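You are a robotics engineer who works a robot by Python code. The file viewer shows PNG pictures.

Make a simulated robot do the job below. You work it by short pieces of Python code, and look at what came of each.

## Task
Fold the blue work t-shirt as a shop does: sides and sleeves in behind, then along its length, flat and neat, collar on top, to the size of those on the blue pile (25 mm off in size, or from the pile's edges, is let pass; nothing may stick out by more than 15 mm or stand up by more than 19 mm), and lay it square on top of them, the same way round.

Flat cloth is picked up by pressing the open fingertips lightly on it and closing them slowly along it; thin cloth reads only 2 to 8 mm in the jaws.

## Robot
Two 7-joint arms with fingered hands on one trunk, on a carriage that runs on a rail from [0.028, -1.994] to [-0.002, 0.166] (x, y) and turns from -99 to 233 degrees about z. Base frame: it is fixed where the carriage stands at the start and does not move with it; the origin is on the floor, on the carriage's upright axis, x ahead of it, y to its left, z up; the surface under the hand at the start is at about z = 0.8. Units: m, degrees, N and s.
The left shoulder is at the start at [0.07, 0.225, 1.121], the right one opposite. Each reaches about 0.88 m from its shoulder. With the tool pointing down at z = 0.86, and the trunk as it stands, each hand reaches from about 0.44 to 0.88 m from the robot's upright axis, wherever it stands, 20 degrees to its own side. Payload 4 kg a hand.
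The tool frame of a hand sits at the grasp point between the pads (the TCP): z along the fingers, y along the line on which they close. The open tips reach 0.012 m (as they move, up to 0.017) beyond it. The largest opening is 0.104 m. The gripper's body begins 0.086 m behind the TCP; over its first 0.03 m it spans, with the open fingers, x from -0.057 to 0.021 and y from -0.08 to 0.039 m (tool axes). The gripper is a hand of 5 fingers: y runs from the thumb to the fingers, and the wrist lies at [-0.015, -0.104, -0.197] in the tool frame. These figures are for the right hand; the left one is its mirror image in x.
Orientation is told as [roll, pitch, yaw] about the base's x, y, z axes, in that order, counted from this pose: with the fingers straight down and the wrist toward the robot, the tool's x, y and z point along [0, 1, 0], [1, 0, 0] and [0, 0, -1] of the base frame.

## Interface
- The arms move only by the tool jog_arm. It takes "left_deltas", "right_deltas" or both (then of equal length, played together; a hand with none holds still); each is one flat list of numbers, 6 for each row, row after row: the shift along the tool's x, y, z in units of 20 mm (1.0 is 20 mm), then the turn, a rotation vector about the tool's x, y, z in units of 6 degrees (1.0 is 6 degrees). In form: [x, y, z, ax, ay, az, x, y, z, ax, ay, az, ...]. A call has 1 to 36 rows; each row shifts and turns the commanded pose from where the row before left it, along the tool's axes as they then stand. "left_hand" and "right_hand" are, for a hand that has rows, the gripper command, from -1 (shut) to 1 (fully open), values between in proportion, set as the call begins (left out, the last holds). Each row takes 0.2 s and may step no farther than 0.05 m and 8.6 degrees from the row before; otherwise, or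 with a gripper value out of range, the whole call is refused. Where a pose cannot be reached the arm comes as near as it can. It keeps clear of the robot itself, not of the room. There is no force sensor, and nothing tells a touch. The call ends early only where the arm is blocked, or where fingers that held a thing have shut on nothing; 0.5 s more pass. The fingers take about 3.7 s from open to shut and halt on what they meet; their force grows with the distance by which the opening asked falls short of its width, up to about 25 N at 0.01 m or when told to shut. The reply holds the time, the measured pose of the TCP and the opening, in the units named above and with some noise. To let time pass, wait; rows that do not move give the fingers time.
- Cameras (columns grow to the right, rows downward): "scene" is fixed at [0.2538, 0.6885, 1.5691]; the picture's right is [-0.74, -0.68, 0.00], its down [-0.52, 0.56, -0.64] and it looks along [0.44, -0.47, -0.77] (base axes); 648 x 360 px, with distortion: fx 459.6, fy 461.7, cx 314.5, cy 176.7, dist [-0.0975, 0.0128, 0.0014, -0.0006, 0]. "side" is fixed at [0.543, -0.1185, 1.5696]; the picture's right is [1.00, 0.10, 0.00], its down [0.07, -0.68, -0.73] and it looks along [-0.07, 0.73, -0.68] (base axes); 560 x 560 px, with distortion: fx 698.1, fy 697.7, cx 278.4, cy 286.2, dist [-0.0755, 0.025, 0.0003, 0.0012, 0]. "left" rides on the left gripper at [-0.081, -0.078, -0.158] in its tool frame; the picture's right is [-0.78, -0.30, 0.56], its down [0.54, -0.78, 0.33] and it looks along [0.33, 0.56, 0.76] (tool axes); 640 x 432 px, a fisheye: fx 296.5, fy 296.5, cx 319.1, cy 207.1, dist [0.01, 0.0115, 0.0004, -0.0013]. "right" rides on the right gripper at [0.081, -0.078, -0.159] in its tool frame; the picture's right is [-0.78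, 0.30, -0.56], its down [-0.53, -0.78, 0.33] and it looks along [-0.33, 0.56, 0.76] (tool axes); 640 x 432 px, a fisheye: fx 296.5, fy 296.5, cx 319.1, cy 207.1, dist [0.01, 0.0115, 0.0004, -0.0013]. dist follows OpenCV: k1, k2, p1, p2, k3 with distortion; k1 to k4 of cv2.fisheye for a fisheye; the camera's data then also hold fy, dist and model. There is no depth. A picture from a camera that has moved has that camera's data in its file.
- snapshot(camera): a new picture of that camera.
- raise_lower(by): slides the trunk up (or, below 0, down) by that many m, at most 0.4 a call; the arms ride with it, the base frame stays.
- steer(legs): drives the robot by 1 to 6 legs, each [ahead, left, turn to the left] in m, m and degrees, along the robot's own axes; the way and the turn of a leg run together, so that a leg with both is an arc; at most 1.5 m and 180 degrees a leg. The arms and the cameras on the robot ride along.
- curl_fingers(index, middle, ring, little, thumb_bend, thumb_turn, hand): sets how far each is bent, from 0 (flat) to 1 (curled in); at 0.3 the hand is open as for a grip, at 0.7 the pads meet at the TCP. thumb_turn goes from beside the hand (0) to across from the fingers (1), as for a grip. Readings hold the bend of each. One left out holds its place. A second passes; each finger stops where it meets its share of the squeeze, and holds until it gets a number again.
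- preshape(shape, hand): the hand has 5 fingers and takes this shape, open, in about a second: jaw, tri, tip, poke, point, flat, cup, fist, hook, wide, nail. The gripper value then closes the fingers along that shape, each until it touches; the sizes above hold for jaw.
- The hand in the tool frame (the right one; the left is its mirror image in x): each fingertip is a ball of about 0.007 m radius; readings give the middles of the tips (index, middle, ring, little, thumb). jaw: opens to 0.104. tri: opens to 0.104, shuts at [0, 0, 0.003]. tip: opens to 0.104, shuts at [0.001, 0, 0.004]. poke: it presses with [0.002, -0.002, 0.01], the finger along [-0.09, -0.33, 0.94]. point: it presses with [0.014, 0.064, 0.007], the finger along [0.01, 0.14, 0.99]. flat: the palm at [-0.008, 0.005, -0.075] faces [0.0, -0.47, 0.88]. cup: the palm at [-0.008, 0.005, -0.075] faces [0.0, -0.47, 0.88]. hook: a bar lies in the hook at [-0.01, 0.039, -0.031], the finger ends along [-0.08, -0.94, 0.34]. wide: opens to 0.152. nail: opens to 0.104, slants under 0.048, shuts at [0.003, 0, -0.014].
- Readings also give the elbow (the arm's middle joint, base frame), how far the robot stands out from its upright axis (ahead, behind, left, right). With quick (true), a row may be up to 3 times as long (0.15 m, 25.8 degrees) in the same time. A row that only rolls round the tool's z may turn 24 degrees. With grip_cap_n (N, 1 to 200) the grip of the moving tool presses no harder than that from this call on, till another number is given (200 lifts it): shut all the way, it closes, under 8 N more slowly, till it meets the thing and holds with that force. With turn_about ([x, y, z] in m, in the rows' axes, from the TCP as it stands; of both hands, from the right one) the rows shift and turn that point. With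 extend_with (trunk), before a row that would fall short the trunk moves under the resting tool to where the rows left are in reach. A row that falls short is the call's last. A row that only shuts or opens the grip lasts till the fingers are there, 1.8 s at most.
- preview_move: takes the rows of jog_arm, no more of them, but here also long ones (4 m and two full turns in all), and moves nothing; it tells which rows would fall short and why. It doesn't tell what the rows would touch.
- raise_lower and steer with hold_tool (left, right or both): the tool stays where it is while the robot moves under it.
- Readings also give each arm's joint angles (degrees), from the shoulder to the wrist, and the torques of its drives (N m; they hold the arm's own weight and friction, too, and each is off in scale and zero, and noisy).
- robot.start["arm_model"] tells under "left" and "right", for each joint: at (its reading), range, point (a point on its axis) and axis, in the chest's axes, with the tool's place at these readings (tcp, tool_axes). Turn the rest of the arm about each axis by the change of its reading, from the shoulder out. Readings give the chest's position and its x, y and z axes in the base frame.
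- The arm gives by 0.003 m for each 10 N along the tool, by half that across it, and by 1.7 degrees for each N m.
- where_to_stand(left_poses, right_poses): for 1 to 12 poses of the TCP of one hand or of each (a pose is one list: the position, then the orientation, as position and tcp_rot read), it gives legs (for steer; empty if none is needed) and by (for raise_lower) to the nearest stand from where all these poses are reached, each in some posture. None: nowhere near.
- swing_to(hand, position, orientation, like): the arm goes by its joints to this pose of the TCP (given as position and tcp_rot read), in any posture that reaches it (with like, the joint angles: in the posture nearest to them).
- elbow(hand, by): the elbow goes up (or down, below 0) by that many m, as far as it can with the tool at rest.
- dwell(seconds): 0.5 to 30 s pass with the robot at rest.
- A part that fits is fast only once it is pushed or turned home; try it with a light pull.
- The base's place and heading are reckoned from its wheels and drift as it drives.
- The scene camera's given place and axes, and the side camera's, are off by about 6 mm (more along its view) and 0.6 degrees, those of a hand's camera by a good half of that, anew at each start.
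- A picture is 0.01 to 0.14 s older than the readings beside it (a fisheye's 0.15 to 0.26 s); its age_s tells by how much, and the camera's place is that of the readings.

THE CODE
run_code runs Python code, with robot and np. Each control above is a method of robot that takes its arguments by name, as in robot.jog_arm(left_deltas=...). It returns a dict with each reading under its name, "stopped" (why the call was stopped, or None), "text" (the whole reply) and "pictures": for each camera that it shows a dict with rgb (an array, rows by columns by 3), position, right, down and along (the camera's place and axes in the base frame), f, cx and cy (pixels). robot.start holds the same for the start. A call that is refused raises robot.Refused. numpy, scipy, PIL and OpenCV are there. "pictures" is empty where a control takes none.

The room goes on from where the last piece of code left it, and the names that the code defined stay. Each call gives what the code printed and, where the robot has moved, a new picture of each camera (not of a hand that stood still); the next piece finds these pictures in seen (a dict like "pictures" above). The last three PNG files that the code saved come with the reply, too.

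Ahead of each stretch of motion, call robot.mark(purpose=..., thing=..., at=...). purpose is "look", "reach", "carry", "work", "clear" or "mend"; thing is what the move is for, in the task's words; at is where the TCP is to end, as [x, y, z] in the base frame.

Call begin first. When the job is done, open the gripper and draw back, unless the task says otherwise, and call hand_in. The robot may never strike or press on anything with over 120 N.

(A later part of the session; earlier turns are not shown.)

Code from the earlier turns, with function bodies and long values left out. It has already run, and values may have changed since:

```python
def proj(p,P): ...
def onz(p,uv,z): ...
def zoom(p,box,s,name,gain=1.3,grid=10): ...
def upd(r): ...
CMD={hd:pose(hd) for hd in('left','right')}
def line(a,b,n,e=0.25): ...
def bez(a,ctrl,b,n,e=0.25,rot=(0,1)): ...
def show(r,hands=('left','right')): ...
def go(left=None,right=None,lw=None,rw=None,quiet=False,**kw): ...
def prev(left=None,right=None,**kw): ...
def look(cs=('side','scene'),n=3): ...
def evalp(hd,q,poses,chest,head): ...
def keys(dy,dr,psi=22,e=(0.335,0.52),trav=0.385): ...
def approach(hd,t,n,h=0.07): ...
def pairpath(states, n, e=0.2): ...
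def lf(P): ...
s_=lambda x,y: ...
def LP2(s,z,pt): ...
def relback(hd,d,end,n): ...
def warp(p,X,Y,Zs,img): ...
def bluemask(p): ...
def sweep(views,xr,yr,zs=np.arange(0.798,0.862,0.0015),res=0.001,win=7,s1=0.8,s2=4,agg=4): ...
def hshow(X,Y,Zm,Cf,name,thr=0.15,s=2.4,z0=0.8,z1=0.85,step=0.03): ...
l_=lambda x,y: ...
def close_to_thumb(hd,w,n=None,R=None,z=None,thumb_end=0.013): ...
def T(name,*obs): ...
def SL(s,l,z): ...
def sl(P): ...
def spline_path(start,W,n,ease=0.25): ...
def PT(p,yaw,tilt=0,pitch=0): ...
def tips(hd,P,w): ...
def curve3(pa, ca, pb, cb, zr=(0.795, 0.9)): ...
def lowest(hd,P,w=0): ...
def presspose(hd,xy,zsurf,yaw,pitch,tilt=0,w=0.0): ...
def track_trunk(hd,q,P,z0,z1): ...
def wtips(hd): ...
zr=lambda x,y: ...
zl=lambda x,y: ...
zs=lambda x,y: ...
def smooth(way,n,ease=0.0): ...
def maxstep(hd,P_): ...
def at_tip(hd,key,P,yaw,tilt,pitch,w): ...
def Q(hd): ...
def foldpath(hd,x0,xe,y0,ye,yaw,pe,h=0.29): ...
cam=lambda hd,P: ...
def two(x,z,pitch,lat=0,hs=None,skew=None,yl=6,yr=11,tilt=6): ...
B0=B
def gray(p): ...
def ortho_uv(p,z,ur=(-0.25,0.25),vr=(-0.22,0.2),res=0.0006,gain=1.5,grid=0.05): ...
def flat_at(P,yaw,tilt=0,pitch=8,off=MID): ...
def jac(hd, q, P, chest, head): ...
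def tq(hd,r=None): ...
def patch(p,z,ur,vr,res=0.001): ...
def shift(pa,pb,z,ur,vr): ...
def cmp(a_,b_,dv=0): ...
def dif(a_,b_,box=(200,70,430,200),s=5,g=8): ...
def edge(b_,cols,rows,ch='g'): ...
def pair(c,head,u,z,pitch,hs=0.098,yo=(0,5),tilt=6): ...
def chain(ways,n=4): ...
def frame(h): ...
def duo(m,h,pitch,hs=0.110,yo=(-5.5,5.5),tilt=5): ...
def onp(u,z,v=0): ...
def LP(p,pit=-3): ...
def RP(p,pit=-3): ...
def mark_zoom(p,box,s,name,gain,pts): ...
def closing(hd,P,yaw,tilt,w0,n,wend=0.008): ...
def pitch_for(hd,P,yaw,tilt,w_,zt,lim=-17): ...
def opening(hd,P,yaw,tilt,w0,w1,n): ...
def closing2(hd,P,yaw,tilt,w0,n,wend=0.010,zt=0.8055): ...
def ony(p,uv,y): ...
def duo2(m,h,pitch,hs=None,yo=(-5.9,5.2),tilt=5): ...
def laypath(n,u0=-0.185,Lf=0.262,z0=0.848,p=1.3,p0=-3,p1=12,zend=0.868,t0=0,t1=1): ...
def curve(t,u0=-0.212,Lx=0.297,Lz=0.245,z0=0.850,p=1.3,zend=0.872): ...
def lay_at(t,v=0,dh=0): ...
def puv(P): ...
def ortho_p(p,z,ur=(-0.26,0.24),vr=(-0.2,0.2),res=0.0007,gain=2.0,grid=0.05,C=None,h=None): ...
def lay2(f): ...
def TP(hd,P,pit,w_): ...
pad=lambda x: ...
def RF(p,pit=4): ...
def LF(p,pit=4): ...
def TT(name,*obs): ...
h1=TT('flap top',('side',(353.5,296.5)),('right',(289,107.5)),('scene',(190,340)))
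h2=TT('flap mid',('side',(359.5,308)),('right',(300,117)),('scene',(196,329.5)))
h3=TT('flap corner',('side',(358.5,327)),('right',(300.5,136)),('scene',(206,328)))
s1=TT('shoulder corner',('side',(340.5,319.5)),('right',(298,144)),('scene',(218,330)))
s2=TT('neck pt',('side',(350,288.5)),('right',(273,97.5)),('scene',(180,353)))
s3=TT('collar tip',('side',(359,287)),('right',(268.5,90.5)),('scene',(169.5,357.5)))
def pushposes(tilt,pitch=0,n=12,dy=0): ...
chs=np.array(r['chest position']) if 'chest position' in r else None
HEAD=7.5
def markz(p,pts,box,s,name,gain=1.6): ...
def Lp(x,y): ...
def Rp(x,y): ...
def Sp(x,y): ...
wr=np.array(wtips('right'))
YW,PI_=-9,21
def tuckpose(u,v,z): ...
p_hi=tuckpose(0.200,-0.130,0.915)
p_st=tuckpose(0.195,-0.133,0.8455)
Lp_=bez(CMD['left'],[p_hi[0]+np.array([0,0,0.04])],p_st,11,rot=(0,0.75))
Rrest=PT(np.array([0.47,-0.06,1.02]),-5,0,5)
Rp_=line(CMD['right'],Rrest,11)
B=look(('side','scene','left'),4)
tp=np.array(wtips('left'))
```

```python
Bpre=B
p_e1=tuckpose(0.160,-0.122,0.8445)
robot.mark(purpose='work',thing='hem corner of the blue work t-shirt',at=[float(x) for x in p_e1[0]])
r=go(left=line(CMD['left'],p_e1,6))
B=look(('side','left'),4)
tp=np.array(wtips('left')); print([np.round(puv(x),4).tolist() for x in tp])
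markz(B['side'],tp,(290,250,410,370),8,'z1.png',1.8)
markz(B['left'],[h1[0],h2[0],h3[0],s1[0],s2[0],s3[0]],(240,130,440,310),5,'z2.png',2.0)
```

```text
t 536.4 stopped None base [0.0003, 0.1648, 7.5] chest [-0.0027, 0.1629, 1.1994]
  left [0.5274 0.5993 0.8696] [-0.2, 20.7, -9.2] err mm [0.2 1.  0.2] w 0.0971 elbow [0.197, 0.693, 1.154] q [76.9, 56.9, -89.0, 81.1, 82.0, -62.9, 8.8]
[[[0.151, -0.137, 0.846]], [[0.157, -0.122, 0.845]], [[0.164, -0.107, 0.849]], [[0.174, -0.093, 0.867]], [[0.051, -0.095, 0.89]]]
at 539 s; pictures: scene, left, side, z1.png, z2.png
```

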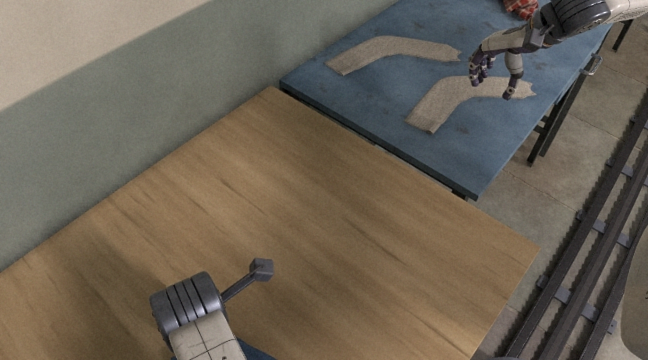

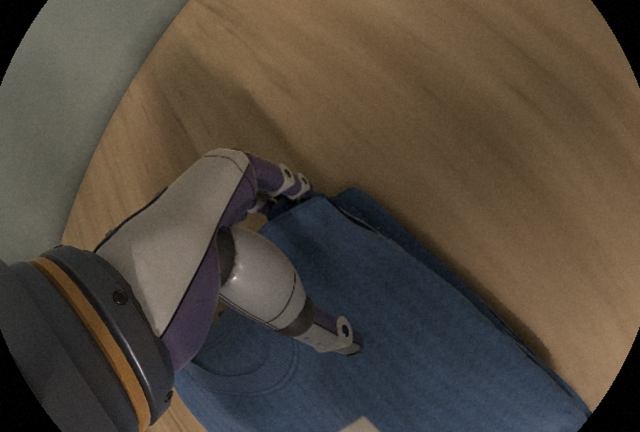

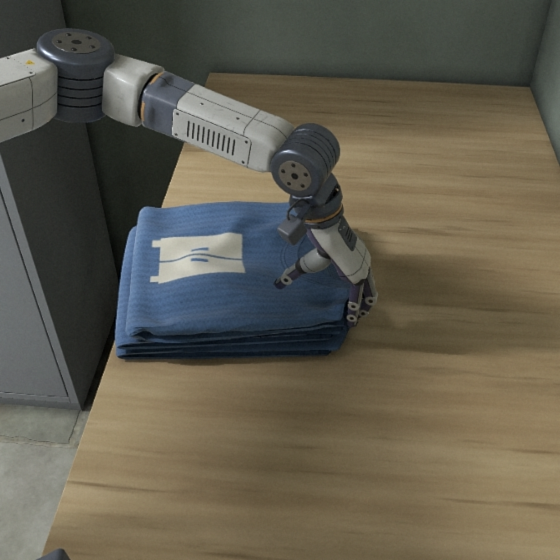

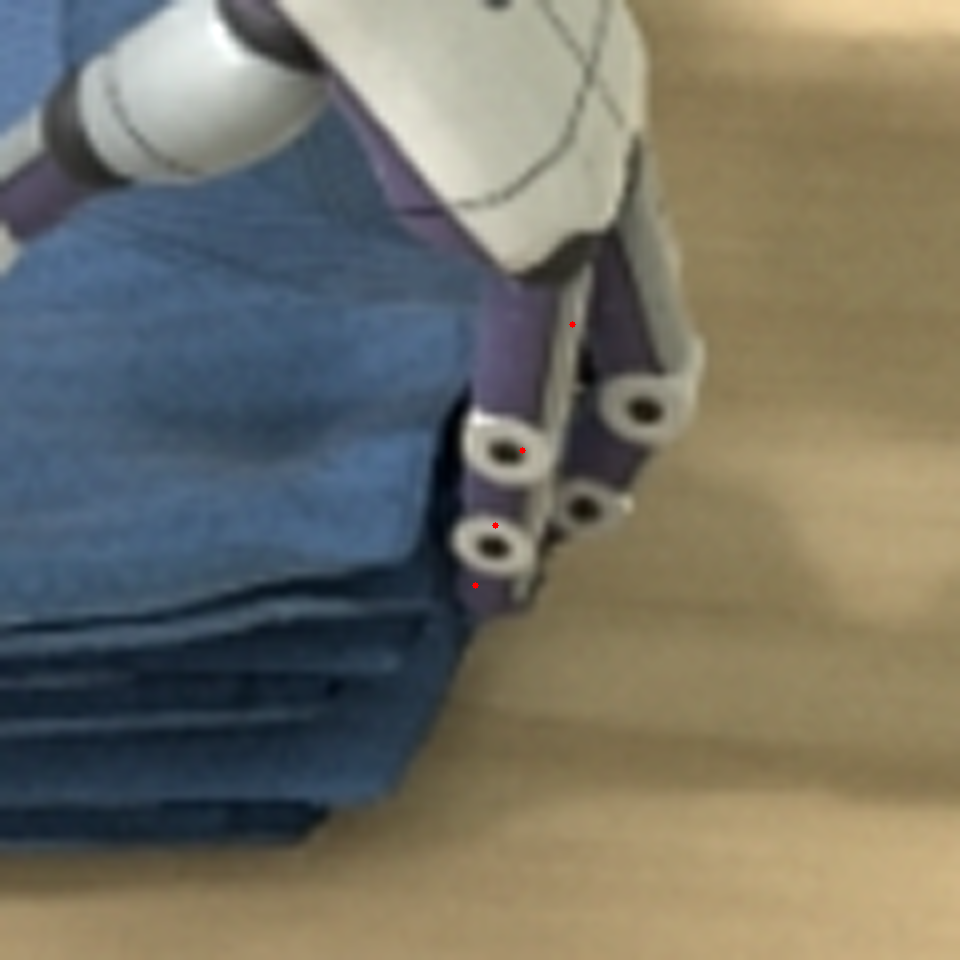

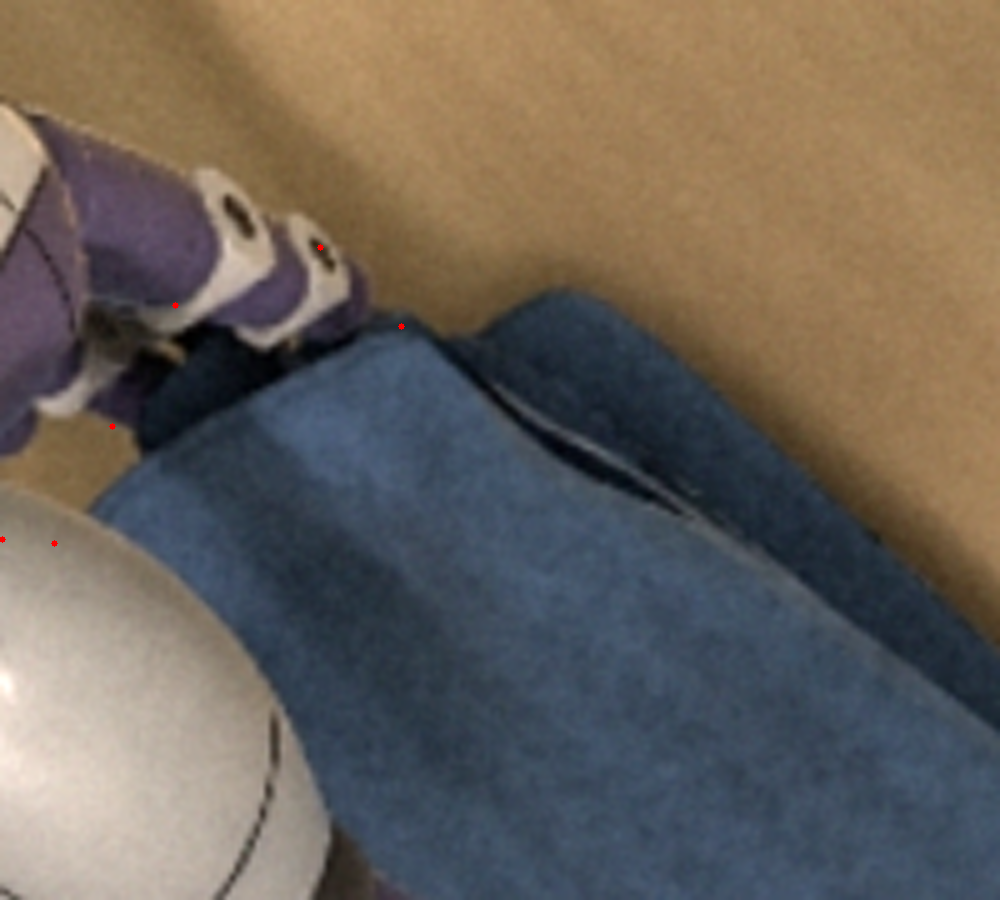

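```python
p_e2=tuckpose(0.152,-0.119,0.8445)
robot.mark(purpose='work',thing='hem corner of the blue work t-shirt',at=[float(x) for x in p_e2[0]])
r=go(left=line(CMD['left'],p_e2,2))
B=look(('side','left'),4)
tp=np.array(wtips('left')); print([np.round(puv(x),4).tolist() for x in tp])
markz(B['side'],tp,(290,250,410,370),8,'z1.png',1.8)
markz(B['left'],[h1[0],h2[0],h3[0],s1[0],s2[0],s3[0]],(240,130,440,310),5,'z2.png',2.0)
```

```text
t 540.7 stopped None base [0.0003, 0.1648, 7.5] chest [-0.0025, 0.1627, 1.1994]
  left [0.5194 0.6007 0.8699] [-0.1, 20.5, -9.1] err mm [0.6 0.9 0.5] w 0.0971 elbow [0.188, 0.697, 1.155] q [76.6, 58.4, -88.9, 83.2, 81.6, -62.6, 9.5]
[[[0.143, -0.134, 0.846]], [[0.151, -0.119, 0.846]], [[0.157, -0.104, 0.85]], [[0.167, -0.091, 0.868]], [[0.043, -0.092, 0.89]]]
at 543 s; pictures: scene, left, side, z1.png, z2.png
```

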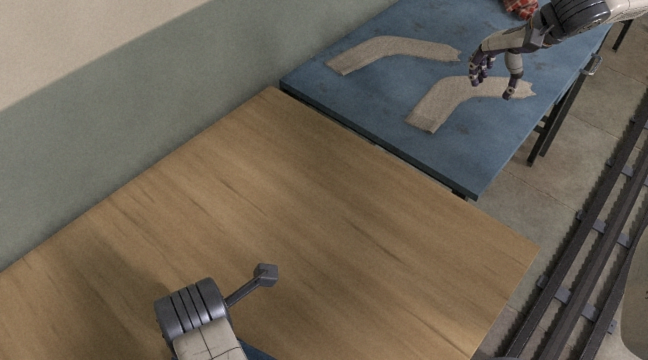

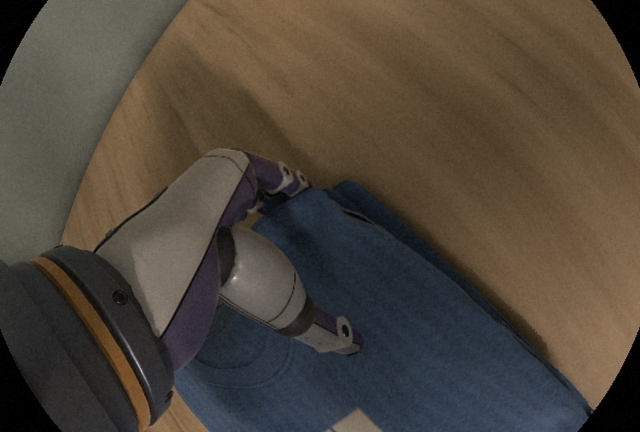

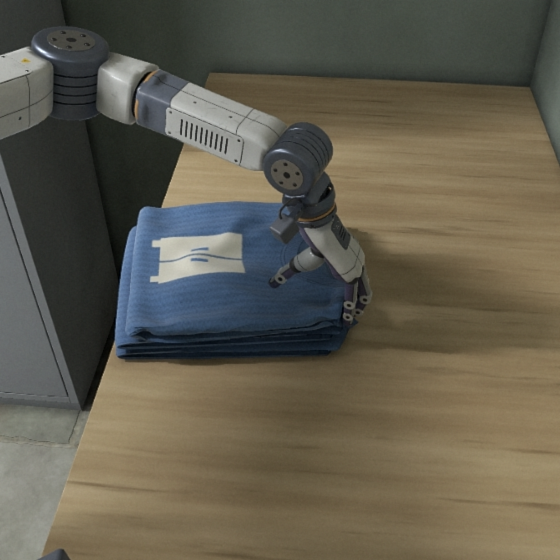

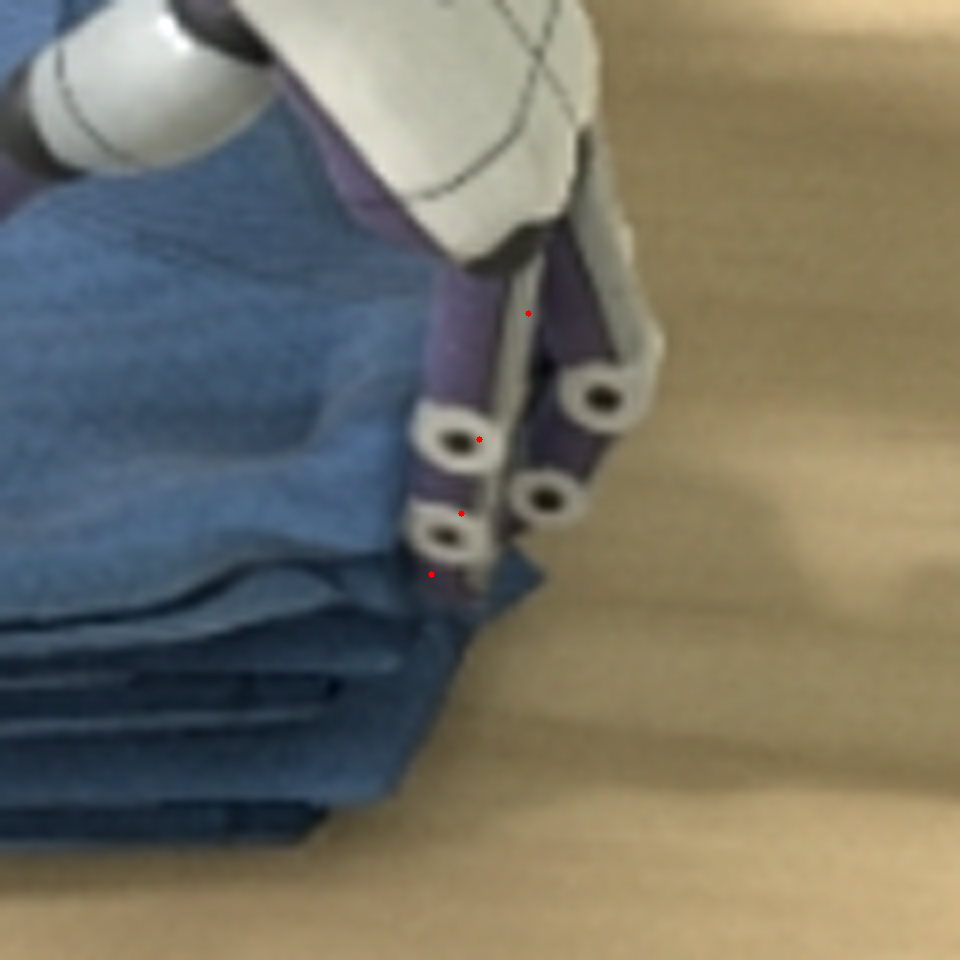

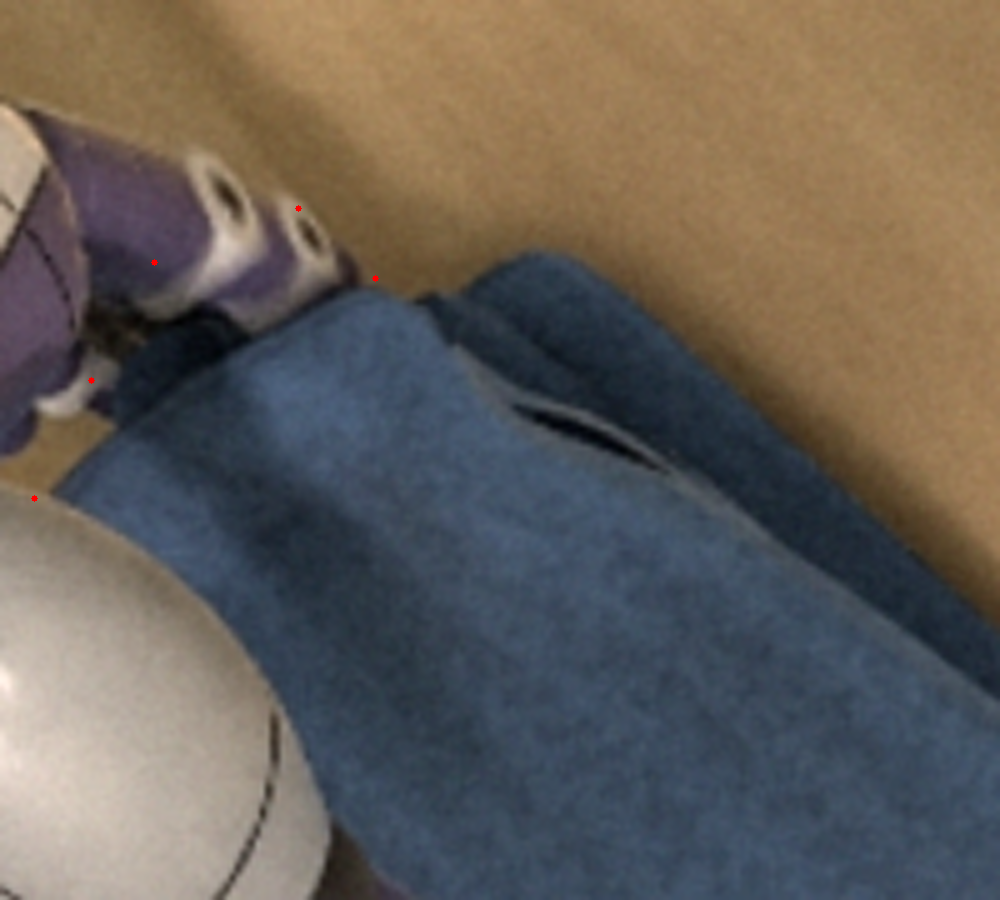

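```python
way=[tuckpose(0.156,-0.120,0.849),tuckpose(0.164,-0.123,0.858),tuckpose(0.174,-0.130,0.872),tuckpose(0.182,-0.145,0.89),tuckpose(0.184,-0.165,0.903),tuckpose(0.184,-0.18,0.908)]
robot.mark(purpose='clear',thing='hem corner of the blue work t-shirt',at=[float(x) for x in way[-1][0]])
r=go(left=way)
B=look(('side','scene','left'),4)
zoom(B['side'],(290,250,410,370),8,'z1.png',gain=1.8)
markz(B['left'],[h1[0],h2[0],h3[0],s1[0],s2[0],s3[0]],(200,200,400,380),5,'z2.png',2.0)
```

```text
t 545.9 stopped None base [0.0003, 0.1648, 7.5] chest [-0.0027, 0.1631, 1.1995]
  left [0.5615 0.5473 0.9328] [-0.2, 20.7, -9.2] err mm [-0.   1.5 -0.1] w 0.0961 elbow [0.234, 0.672, 1.175] q [84.0, 50.1, -88.4, 80.4, 82.8, -70.6, 14.4]
at 550 s; pictures: scene, left, side, z1.png, z2.png
```

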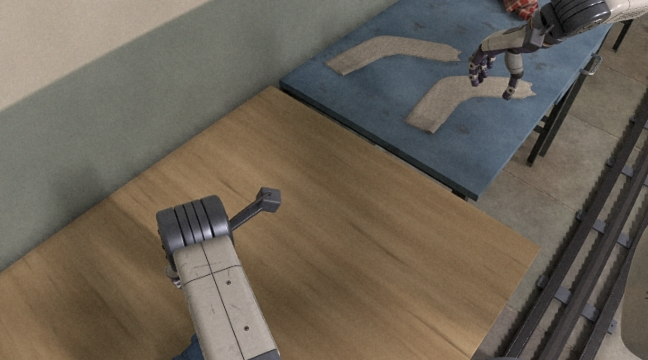

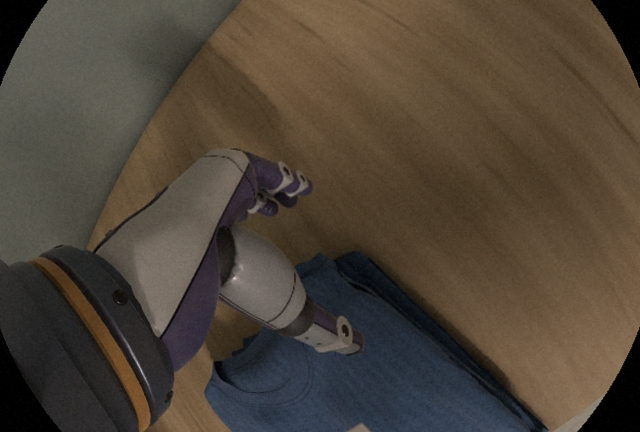

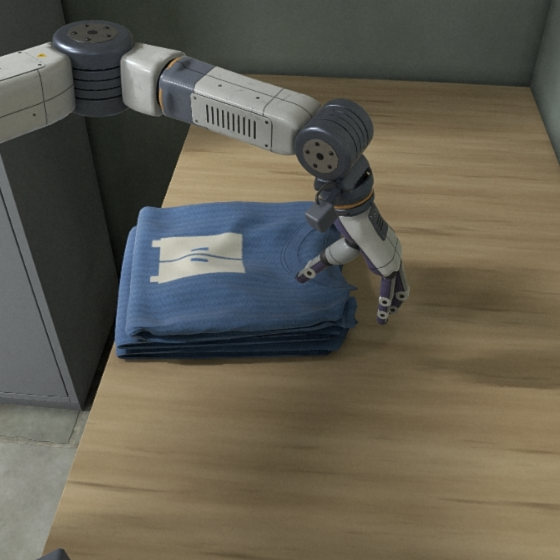

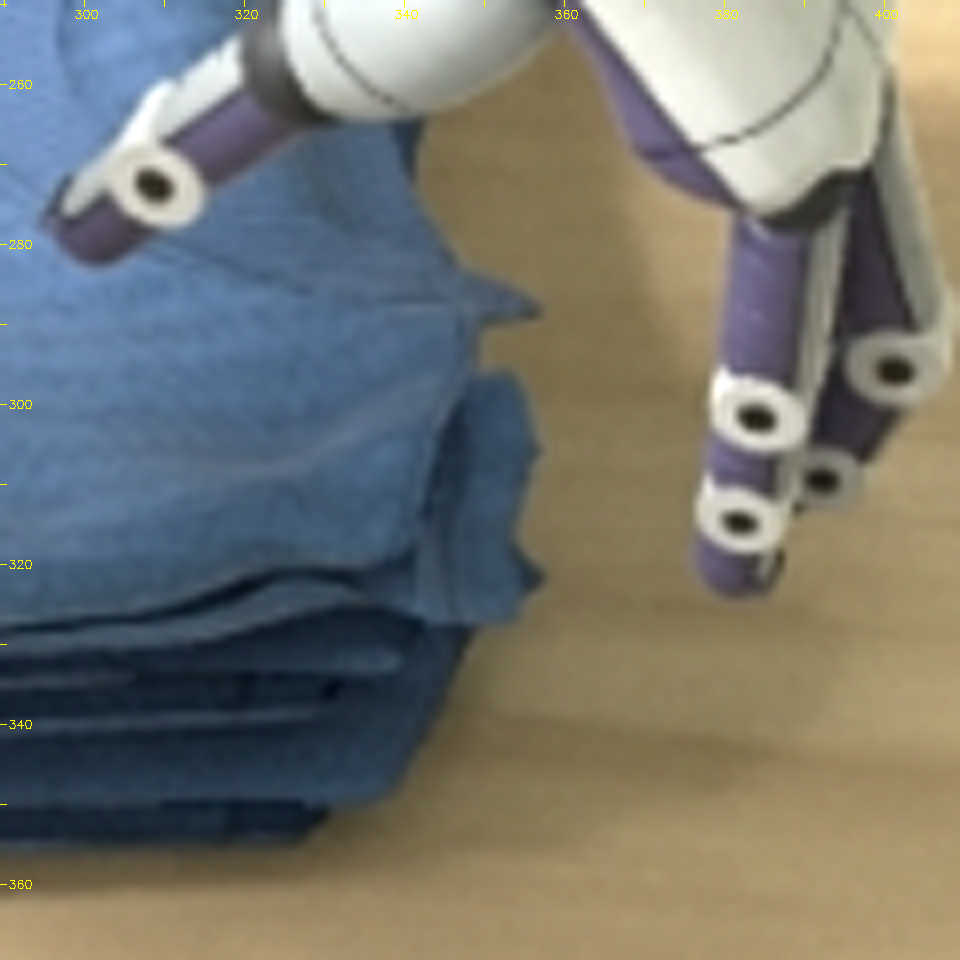

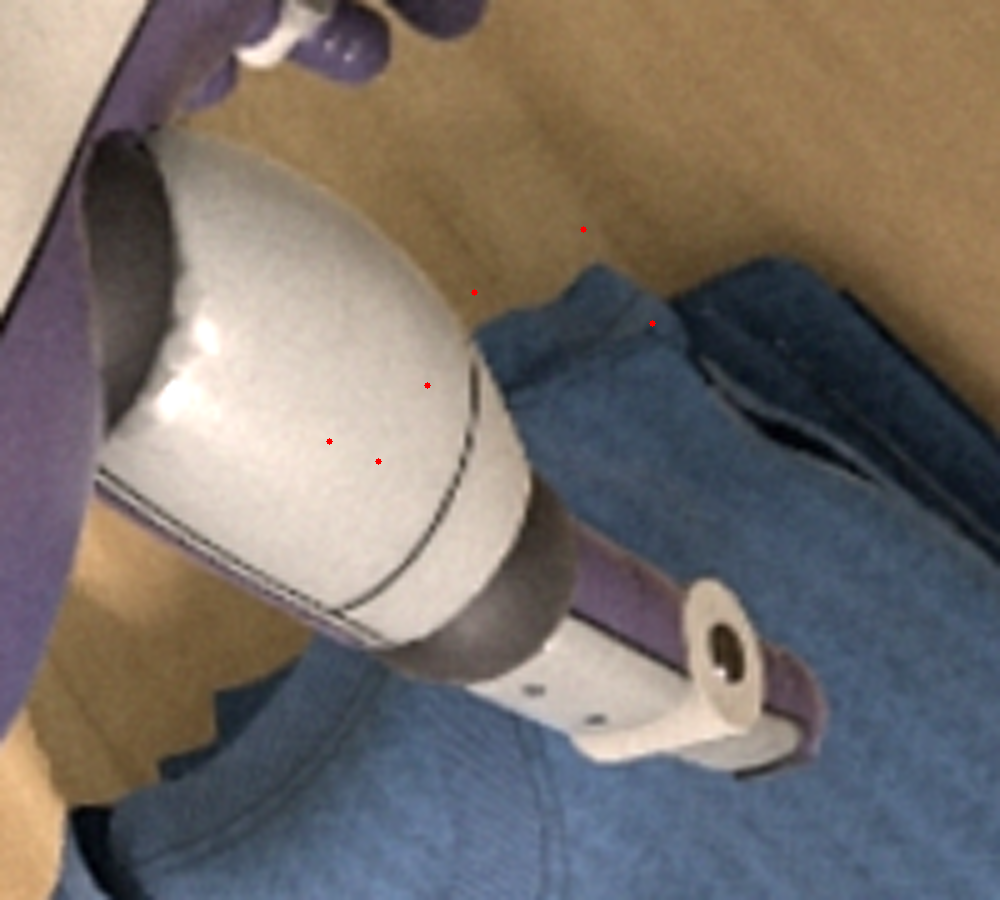

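```python
B=look(('side','scene','left'),8)
zoom(B['side'],(320,280,370,340),16,'z1.png',gain=2.2)
zoom(B['left'],(285,240,365,300),13,'z2.png',gain=3.0)
zoom(B['scene'],(160,320,220,360),14,'z3.png',gain=2.5)
```

```text
at 560 s; pictures: z1.png, z2.png, z3.png
```

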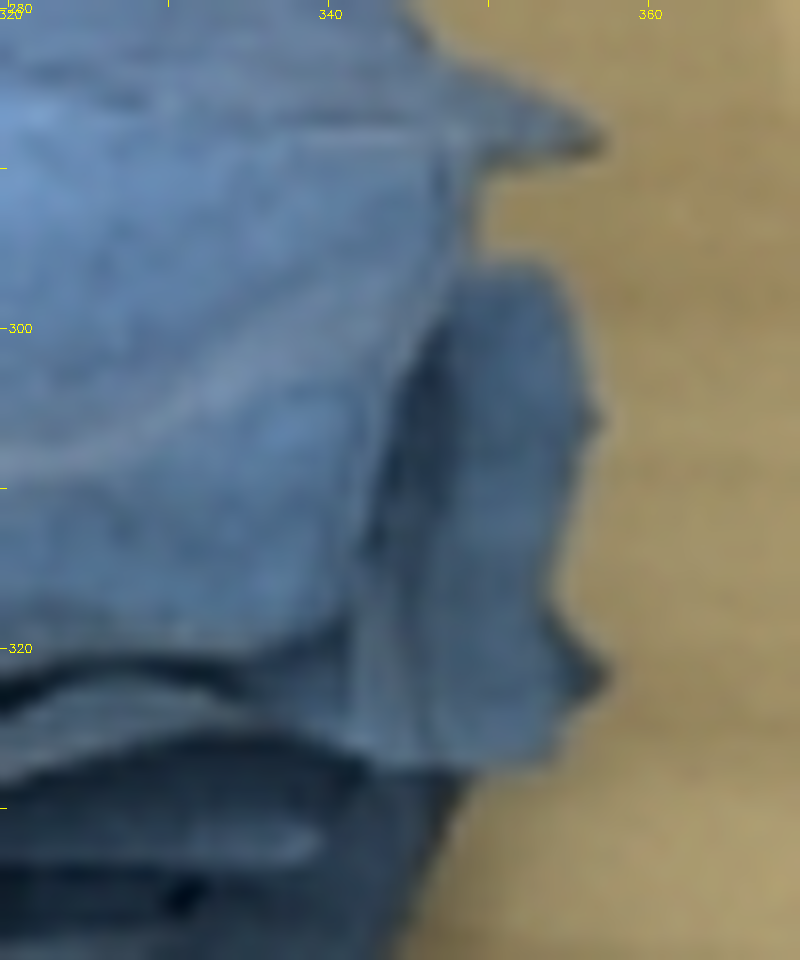

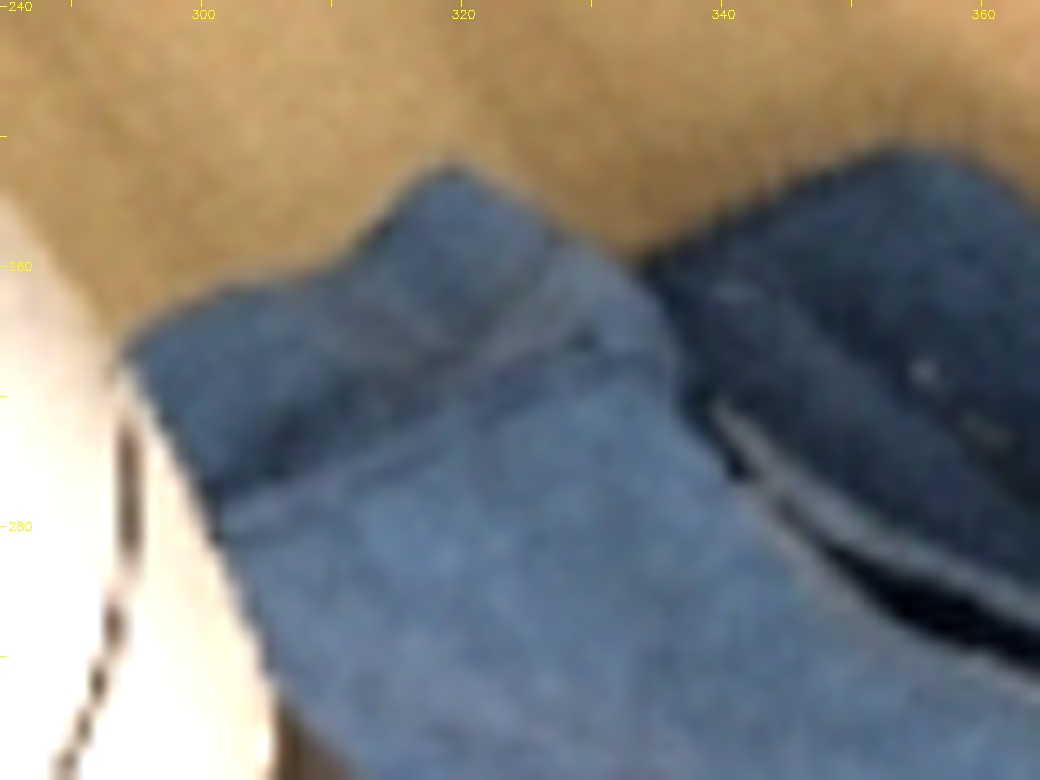

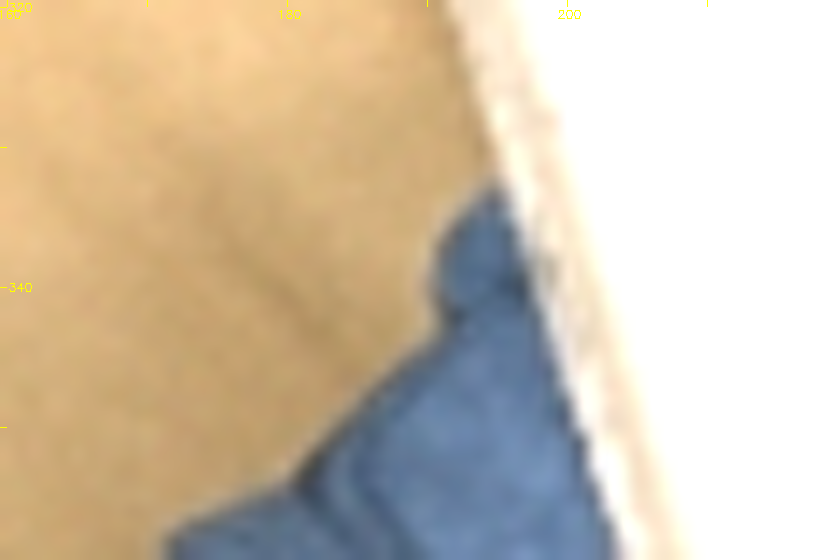

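```python
def TQ(name,*obs):
    P,e=T(name,*obs); q=np.array(puv(P)).ravel(); print('   uvz',np.round(q,4)); return q
hc=TQ('hem corner',('side',(353.8,327.2)),('left',(319.3,252.2)))
hm=TQ('hem mid',('side',(355.6,305)),('left',(299,263.5)))
ht=TQ('hem top',('side',(353,296)),('scene',(190.3,340)))
sc=TQ('sh corner',('side',(340,319)),('left',(334.5,267)))
nk=TQ('neck',('side',(349,289.5)),('scene',(180.5,354)))
ct=TQ('collar tip',('side',(357.5,288.5)),('scene',(171,358)))
for nm,a in [('sc-ct',ct),('sc-nk',nk)]:
    d=(a-sc)[:2]; d/=np.linalg.norm(d); n=np.array([d[1],-d[0]])
    print(nm,[round(float((x-sc)[:2]@n),4) for x in (hc,hm,ht)])
```

```text
hem corner (array([0.58634787, 0.59219825, 0.82994709]), [0.0005, 0.0005])
   uvz [ 0.16  -0.132  0.83 ]
hem mid (array([0.58493441, 0.6009448 , 0.86596307]), [0.0015, 0.0015])
   uvz [ 0.16  -0.123  0.866]
hem top (array([0.58235382, 0.6223562 , 0.86382826]), [0.0001, 0.0001])
   uvz [ 0.161 -0.101  0.864]
sh corner (array([0.56294797, 0.57697085, 0.8597054 ]), [0.0025, 0.0025])
   uvz [ 0.134 -0.142  0.86 ]
neck (array([0.57807311, 0.64604857, 0.85511135]), [0.0018, 0.0018])
   uvz [ 0.162 -0.077  0.855]
collar tip (array([0.59017816, 0.6603807 , 0.84424966]), [0.0006, 0.0006])
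   uvz [ 0.176 -0.065  0.844]
sc-ct [0.018, 0.0137, 0.0041]
sc-nk [0.0199, 0.0164, 0.0086]
at 560 s; pictures: none, as the robot has not moved
```

```python
robot.mark(purpose='reach',thing='blue pile',at=[0.385,0.52,0.815])
r=upd(robot.preshape(shape='tip',hand='left'))
print(r['left_fingertips'],r['left_bend'],r['left_grip_width'])
show(r,('left',))
B=look(('side','scene','left'),6)
zoom(B['side'],(105,315,245,370),8,'z1.png',gain=2.2)
zoom(B['side'],(225,315,365,370),8,'z2.png',gain=2.2)
zoom(B0['side'],(215,80,425,190),6,'z3.png',gain=2.0)
```

```text
[[-0.0004, 0.0577, 0.0029], [0.0085, -0.0029, -0.0424], [0.0251, -0.0067, -0.0531], [0.0355, -0.0093, -0.0576], [0.0003, -0.0593, 0.0014]] [0.31, 0.9, 0.94, 0.93, 0.34, 0.98] 0.0967
t 561.1 stopped None base [0.0003, 0.1648, 7.5] chest [-0.0027, 0.1629, 1.1995]
  left [0.5614 0.5474 0.9328] [-0.2, 20.7, -9.2] err mm [-0.1  1.6 -0.1] w 0.0967 elbow [0.234, 0.672, 1.175] q [83.9, 50.1, -88.3, 80.4, 82.8, -70.6, 14.4]
at 567 s; pictures: scene, side, z1.png, z2.png, z3.png
```

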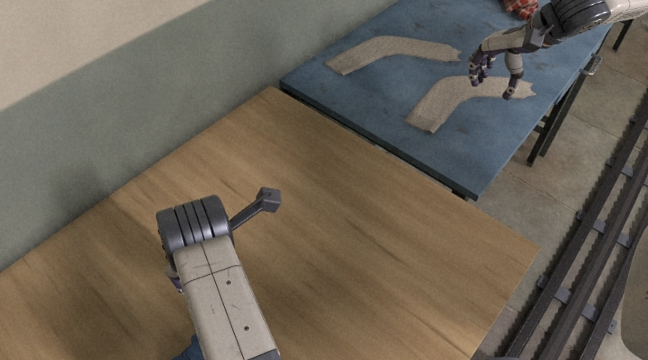

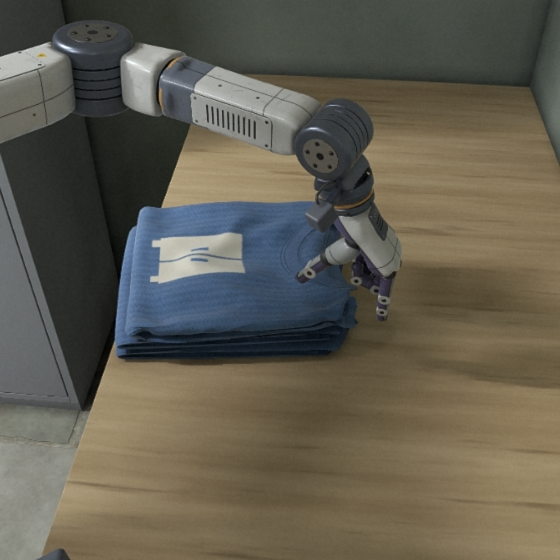

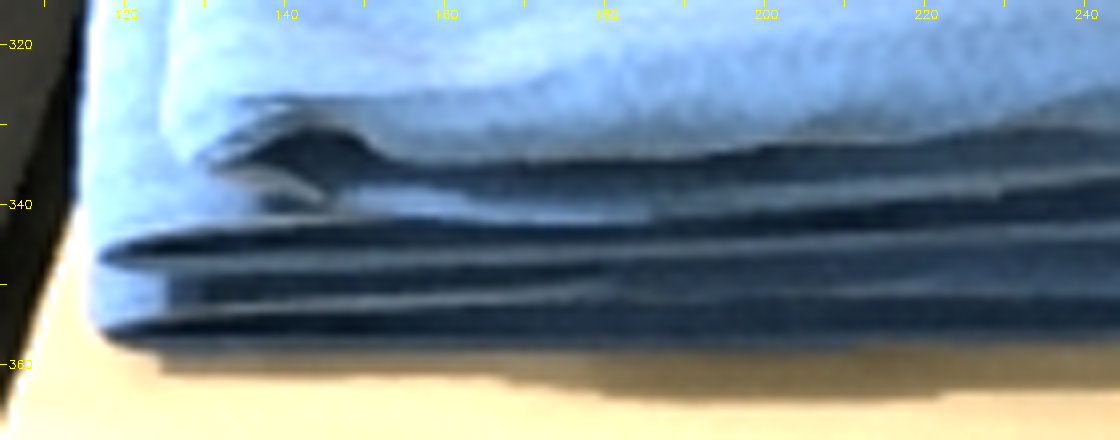

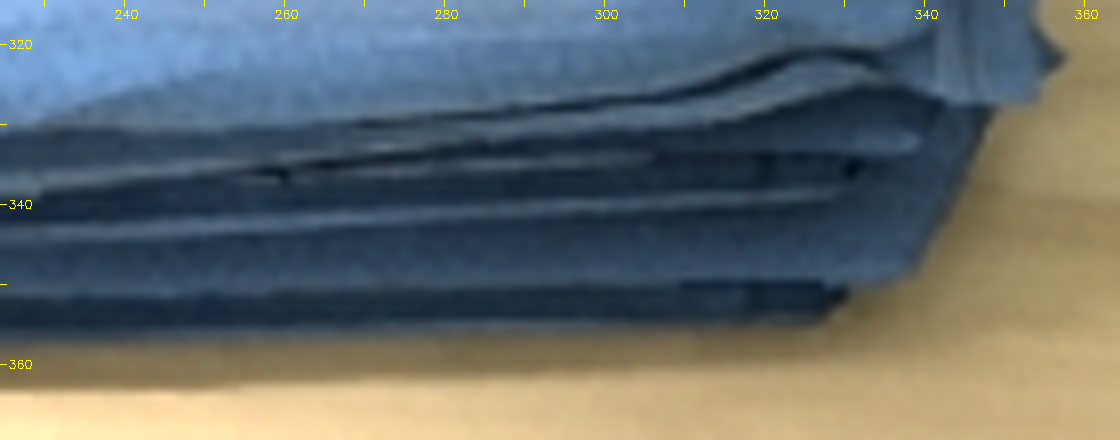

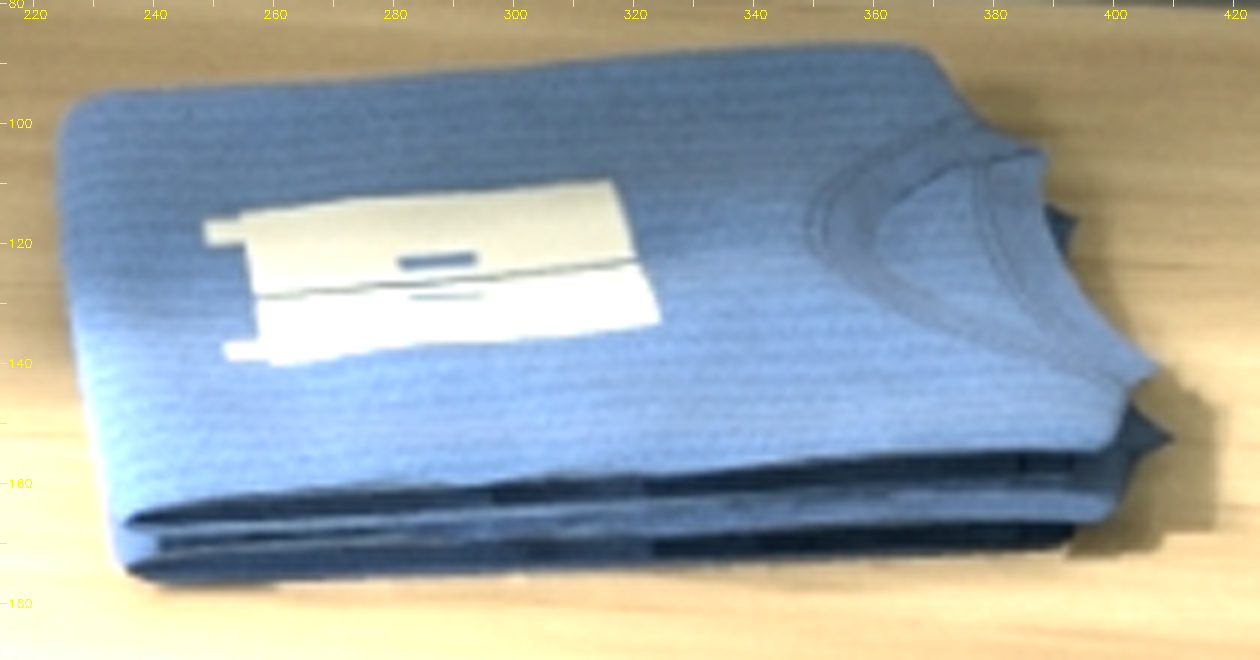

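```python
def oz(p,uv,z): return np.array(onz(p,uv,z),float).ravel()[:3]
feat={'slit':((117.5,356.0),(235.5,174.5),0.808),
      'base0':((130,358.5),(243,177.3),0.7995),
      'base1':((326.5,355),(392,170.8),0.7995),
      'sh':((338,349),(398.8,165.3),0.816),
      'tipB':((357.3,321.7),(409.6,152.4),0.816),
      'tipT':((357,305.7),(407.6,141.4),0.834),
      'slitT':((117.3,346.7),(235.5,166.5),0.826)}
Fn={};Fo={}
for k,(a,b,z) in feat.items():
    Fn[k]=oz(B['side'],a,z); Fo[k]=oz(B0['side'],b,z)
    print(k,np.round(Fn[k],4),np.round(Fo[k],4),np.round(Fo[k]-Fn[k],4))
def ang(a,b): d=b-a; return np.degrees(np.arctan2(d[1],d[0])),np.hypot(d[0],d[1])
for a,b in [('base0','base1'),('slit','sh'),('slit','tipB'),('slitT','tipT')]:
    print(a,b,np.round(ang(Fn[a],Fn[b]),3),np.round(ang(Fo[a],Fo[b]),3))
print(B['side']['position'],B0['side']['position'])
```

```text
slit [0.2515 0.5198 0.808 ] [0.3527 0.9942 0.808 ] [ 0.1012  0.4744 -0.    ]
base0 [0.2676 0.5242 0.7995] [0.3664 0.9987 0.7995] [ 0.0987  0.4745 -0.    ]
base1 [0.5504 0.5616 0.7995] [0.6533 1.0532 0.7995] [0.103  0.4916 0.    ]
sh [0.5661 0.5602 0.816 ] [0.6646 1.0488 0.816 ] [0.0985 0.4886 0.    ]
tipB [0.5925 0.6178 0.816 ] [0.6872 1.0981 0.816 ] [0.0947 0.4804 0.    ]
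tipT [0.5903 0.6334 0.834 ] [0.6814 1.1095 0.834 ] [ 0.0911  0.4761 -0.    ]
slitT [0.2536 0.5218 0.826 ] [0.3533 0.9946 0.826 ] [0.0997 0.4728 0.    ]
base0 base1 [7.536 0.285] [10.749  0.292]
slit sh [7.324 0.317] [9.923 0.317]
slit tipB [16.027  0.355] [17.252  0.35 ]
slitT tipT [18.328  0.355] [19.291  0.348]
[ 0.54622666 -0.11417811  1.56518316] [ 0.54622666 -0.11417811  1.56518316]
at 567 s; pictures: none, as the robot has not moved
```

```python
keys=['slit','base0','base1','sh','tipB']
A_=np.array([Fn[k][:2] for k in keys]); B_=np.array([Fo[k][:2] for k in keys])
def rigid(A_,B_):
    a=A_-A_.mean(0); b=B_-B_.mean(0)
    th=np.arctan2((a[:,0]*b[:,1]-a[:,1]*b[:,0]).sum(),(a*b).sum())
    R_=np.array([[np.cos(th),-np.sin(th)],[np.sin(th),np.cos(th)]])
    return np.degrees(th),R_,B_.mean(0)-R_@A_.mean(0)
dth,Rr,tr=rigid(A_,B_); print(dth,np.round(A_@Rr.T+tr-B_,4))
H0=7.7; u0=np.array([np.cos(np.radians(H0)),np.sin(np.radians(H0))]); v0=np.array([-u0[1],u0[0]])
c0=np.array([0.2505,0.519])+0.1275*u0-0.0095*v0   # TCP at contact
c1=Rr@c0+tr
print(c0,c1)
TILT=38; ZP=0.8145
def pp(s,back=0):
    c=c0*(1-s)+c1*s
    return PT(np.array([c[0],c[1],ZP]),H0+dth*np.clip(s,0,1),TILT,0)
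Ltot=np.linalg.norm(c1-c0)
pre=pp(-0.03/Ltot)
app=bez(CMD['left'],[np.array([0.47,0.47,0.93]),np.array([0.372,0.44,0.83])],pre,13,rot=(0,0.85))
print(maxstep('left',app),prev(app,None))
ft=np.array(r['left_fingertips'])
for P in app:
    w=[P[0]+P[1]@f for f in ft]
    print(np.round(P[0],3),'idx',np.round(np.array(puv(w[0])).ravel(),3),'th',np.round(np.array(puv(w[4])).ravel(),3),'lit',np.round(np.array(puv(w[3])).ravel(),3))
m,e,qs,el=evalp('left',Q('left'),list(app)+[pp(s) for s in np.linspace(0,1,20)],chs,HEAD)
print(m,e); print(np.round(qs[12]),np.round(qs[-1])); print(np.round(el[12],3),np.round(el[-1],3))
```

```text
2.1866241381415876 [[-0.0004  0.0001]
 [ 0.0019  0.0006]
 [-0.004  -0.0057]
 [ 0.0005 -0.0021]
 [ 0.0021  0.0071]]
[0.37812323 0.5266689 ] [0.47853927 1.00600747]
(np.float64(0.025165521746092174), np.float64(4.891531087076826)) every row is in reach
[0.556 0.541 0.933] idx [ 0.171 -0.194  0.91 ] th [ 0.068 -0.158  0.952] lit [ 0.143 -0.148  0.991]
[0.545 0.532 0.931] idx [ 0.159 -0.199  0.909] th [ 0.054 -0.165  0.95 ] lit [ 0.128 -0.156  0.991]
[0.527 0.519 0.928] idx [ 0.14  -0.206  0.907] th [ 0.033 -0.177  0.944] lit [ 0.105 -0.169  0.989]
[0.507 0.506 0.921] idx [ 0.119 -0.214  0.902] th [ 0.009 -0.188  0.936] lit [ 0.078 -0.182  0.985]
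[0.486 0.494 0.912] idx [ 0.098 -0.219  0.896] th [-0.014 -0.198  0.925] lit [ 0.052 -0.194  0.978]
[0.466 0.484 0.901] idx [ 0.077 -0.224  0.887] th [-0.036 -0.206  0.911] lit [ 0.027 -0.204  0.968]
[0.446 0.476 0.888] idx [ 0.056 -0.226  0.877] th [-0.058 -0.212  0.896] lit [ 0.002 -0.213  0.956]
[0.426 0.47  0.874] idx [ 0.037 -0.227  0.865] th [-0.079 -0.215  0.879] lit [-0.022 -0.219  0.942]
[0.407 0.467 0.857] idx [ 0.018 -0.224  0.852] th [-0.099 -0.216  0.86 ] lit [-0.045 -0.223  0.926]
[0.389 0.47  0.84 ] idx [ 0.001 -0.217  0.837] th [-0.116 -0.211  0.839] lit [-0.066 -0.222  0.907]
[0.377 0.479 0.824] idx [-0.01  -0.205  0.822] th [-0.126 -0.2    0.824] lit [-0.077 -0.211  0.892]
[0.372 0.491 0.817] idx [-0.012 -0.193  0.814] th [-0.129 -0.187  0.816] lit [-0.079 -0.199  0.884]
[0.372 0.497 0.814] idx [-0.011 -0.187  0.812] th [-0.128 -0.181  0.814] lit [-0.078 -0.192  0.882]
5.772403779463275 2.3899426742238863e-06
[  70.   48. -116.  127.   14. -103.   80.] [  80.   55. -141.   35.   92.   -7.    1.]
[0.228 0.662 1.111] [0.201 0.688 1.148]
at 570 s; pictures: scene, side
```

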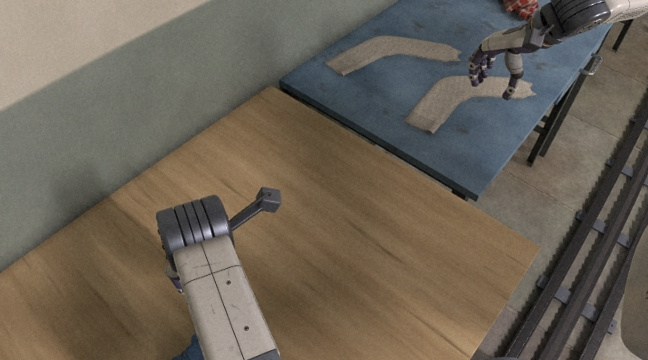

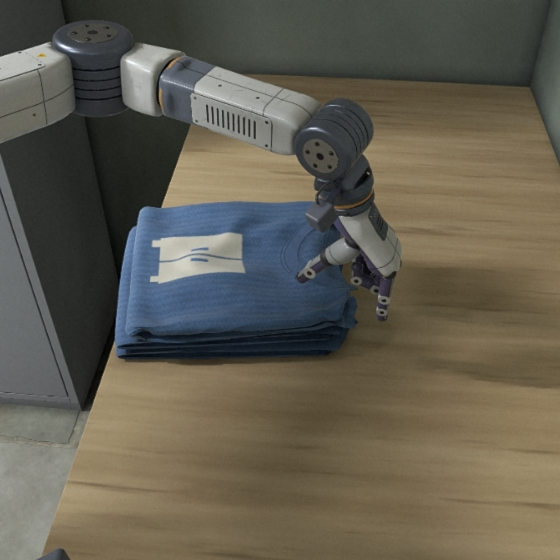

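```python
full=list(app)+[pp(s) for s in np.linspace(0,1.02,20)]
txt=prev(full,None); print(txt)
if 'every' in txt:
    robot.mark(purpose='reach',thing='blue pile',at=[float(x) for x in pre[0]])
    r=go(left=app)
    B=look(('side','left'),3)
    tp=np.array(wtips('left')); print(np.round(tp,4))
    markz(B['side'],tp,(100,290,300,440),6,'z1.png',1.6)
```

```text
every row is in reach
t 574.8 stopped None base [0.0003, 0.1648, 7.5] chest [-0.0027, 0.1629, 1.2]
  left [0.3718 0.4984 0.8144] [37.9, 0.2, 7.8] err mm [-0.2  1.1 -0.1] w 0.0962 elbow [0.225, 0.664, 1.108] q [69.4, 48.2, -114.9, 126.9, 14.1, -102.7, 79.3]
[[0.4281 0.5079 0.8116]
 [0.3707 0.4759 0.8571]
 [0.3666 0.4837 0.8729]
 [0.3659 0.4874 0.8854]
 [0.3126 0.4915 0.8136]]
at 577 s; pictures: scene, left, side, z1.png
```

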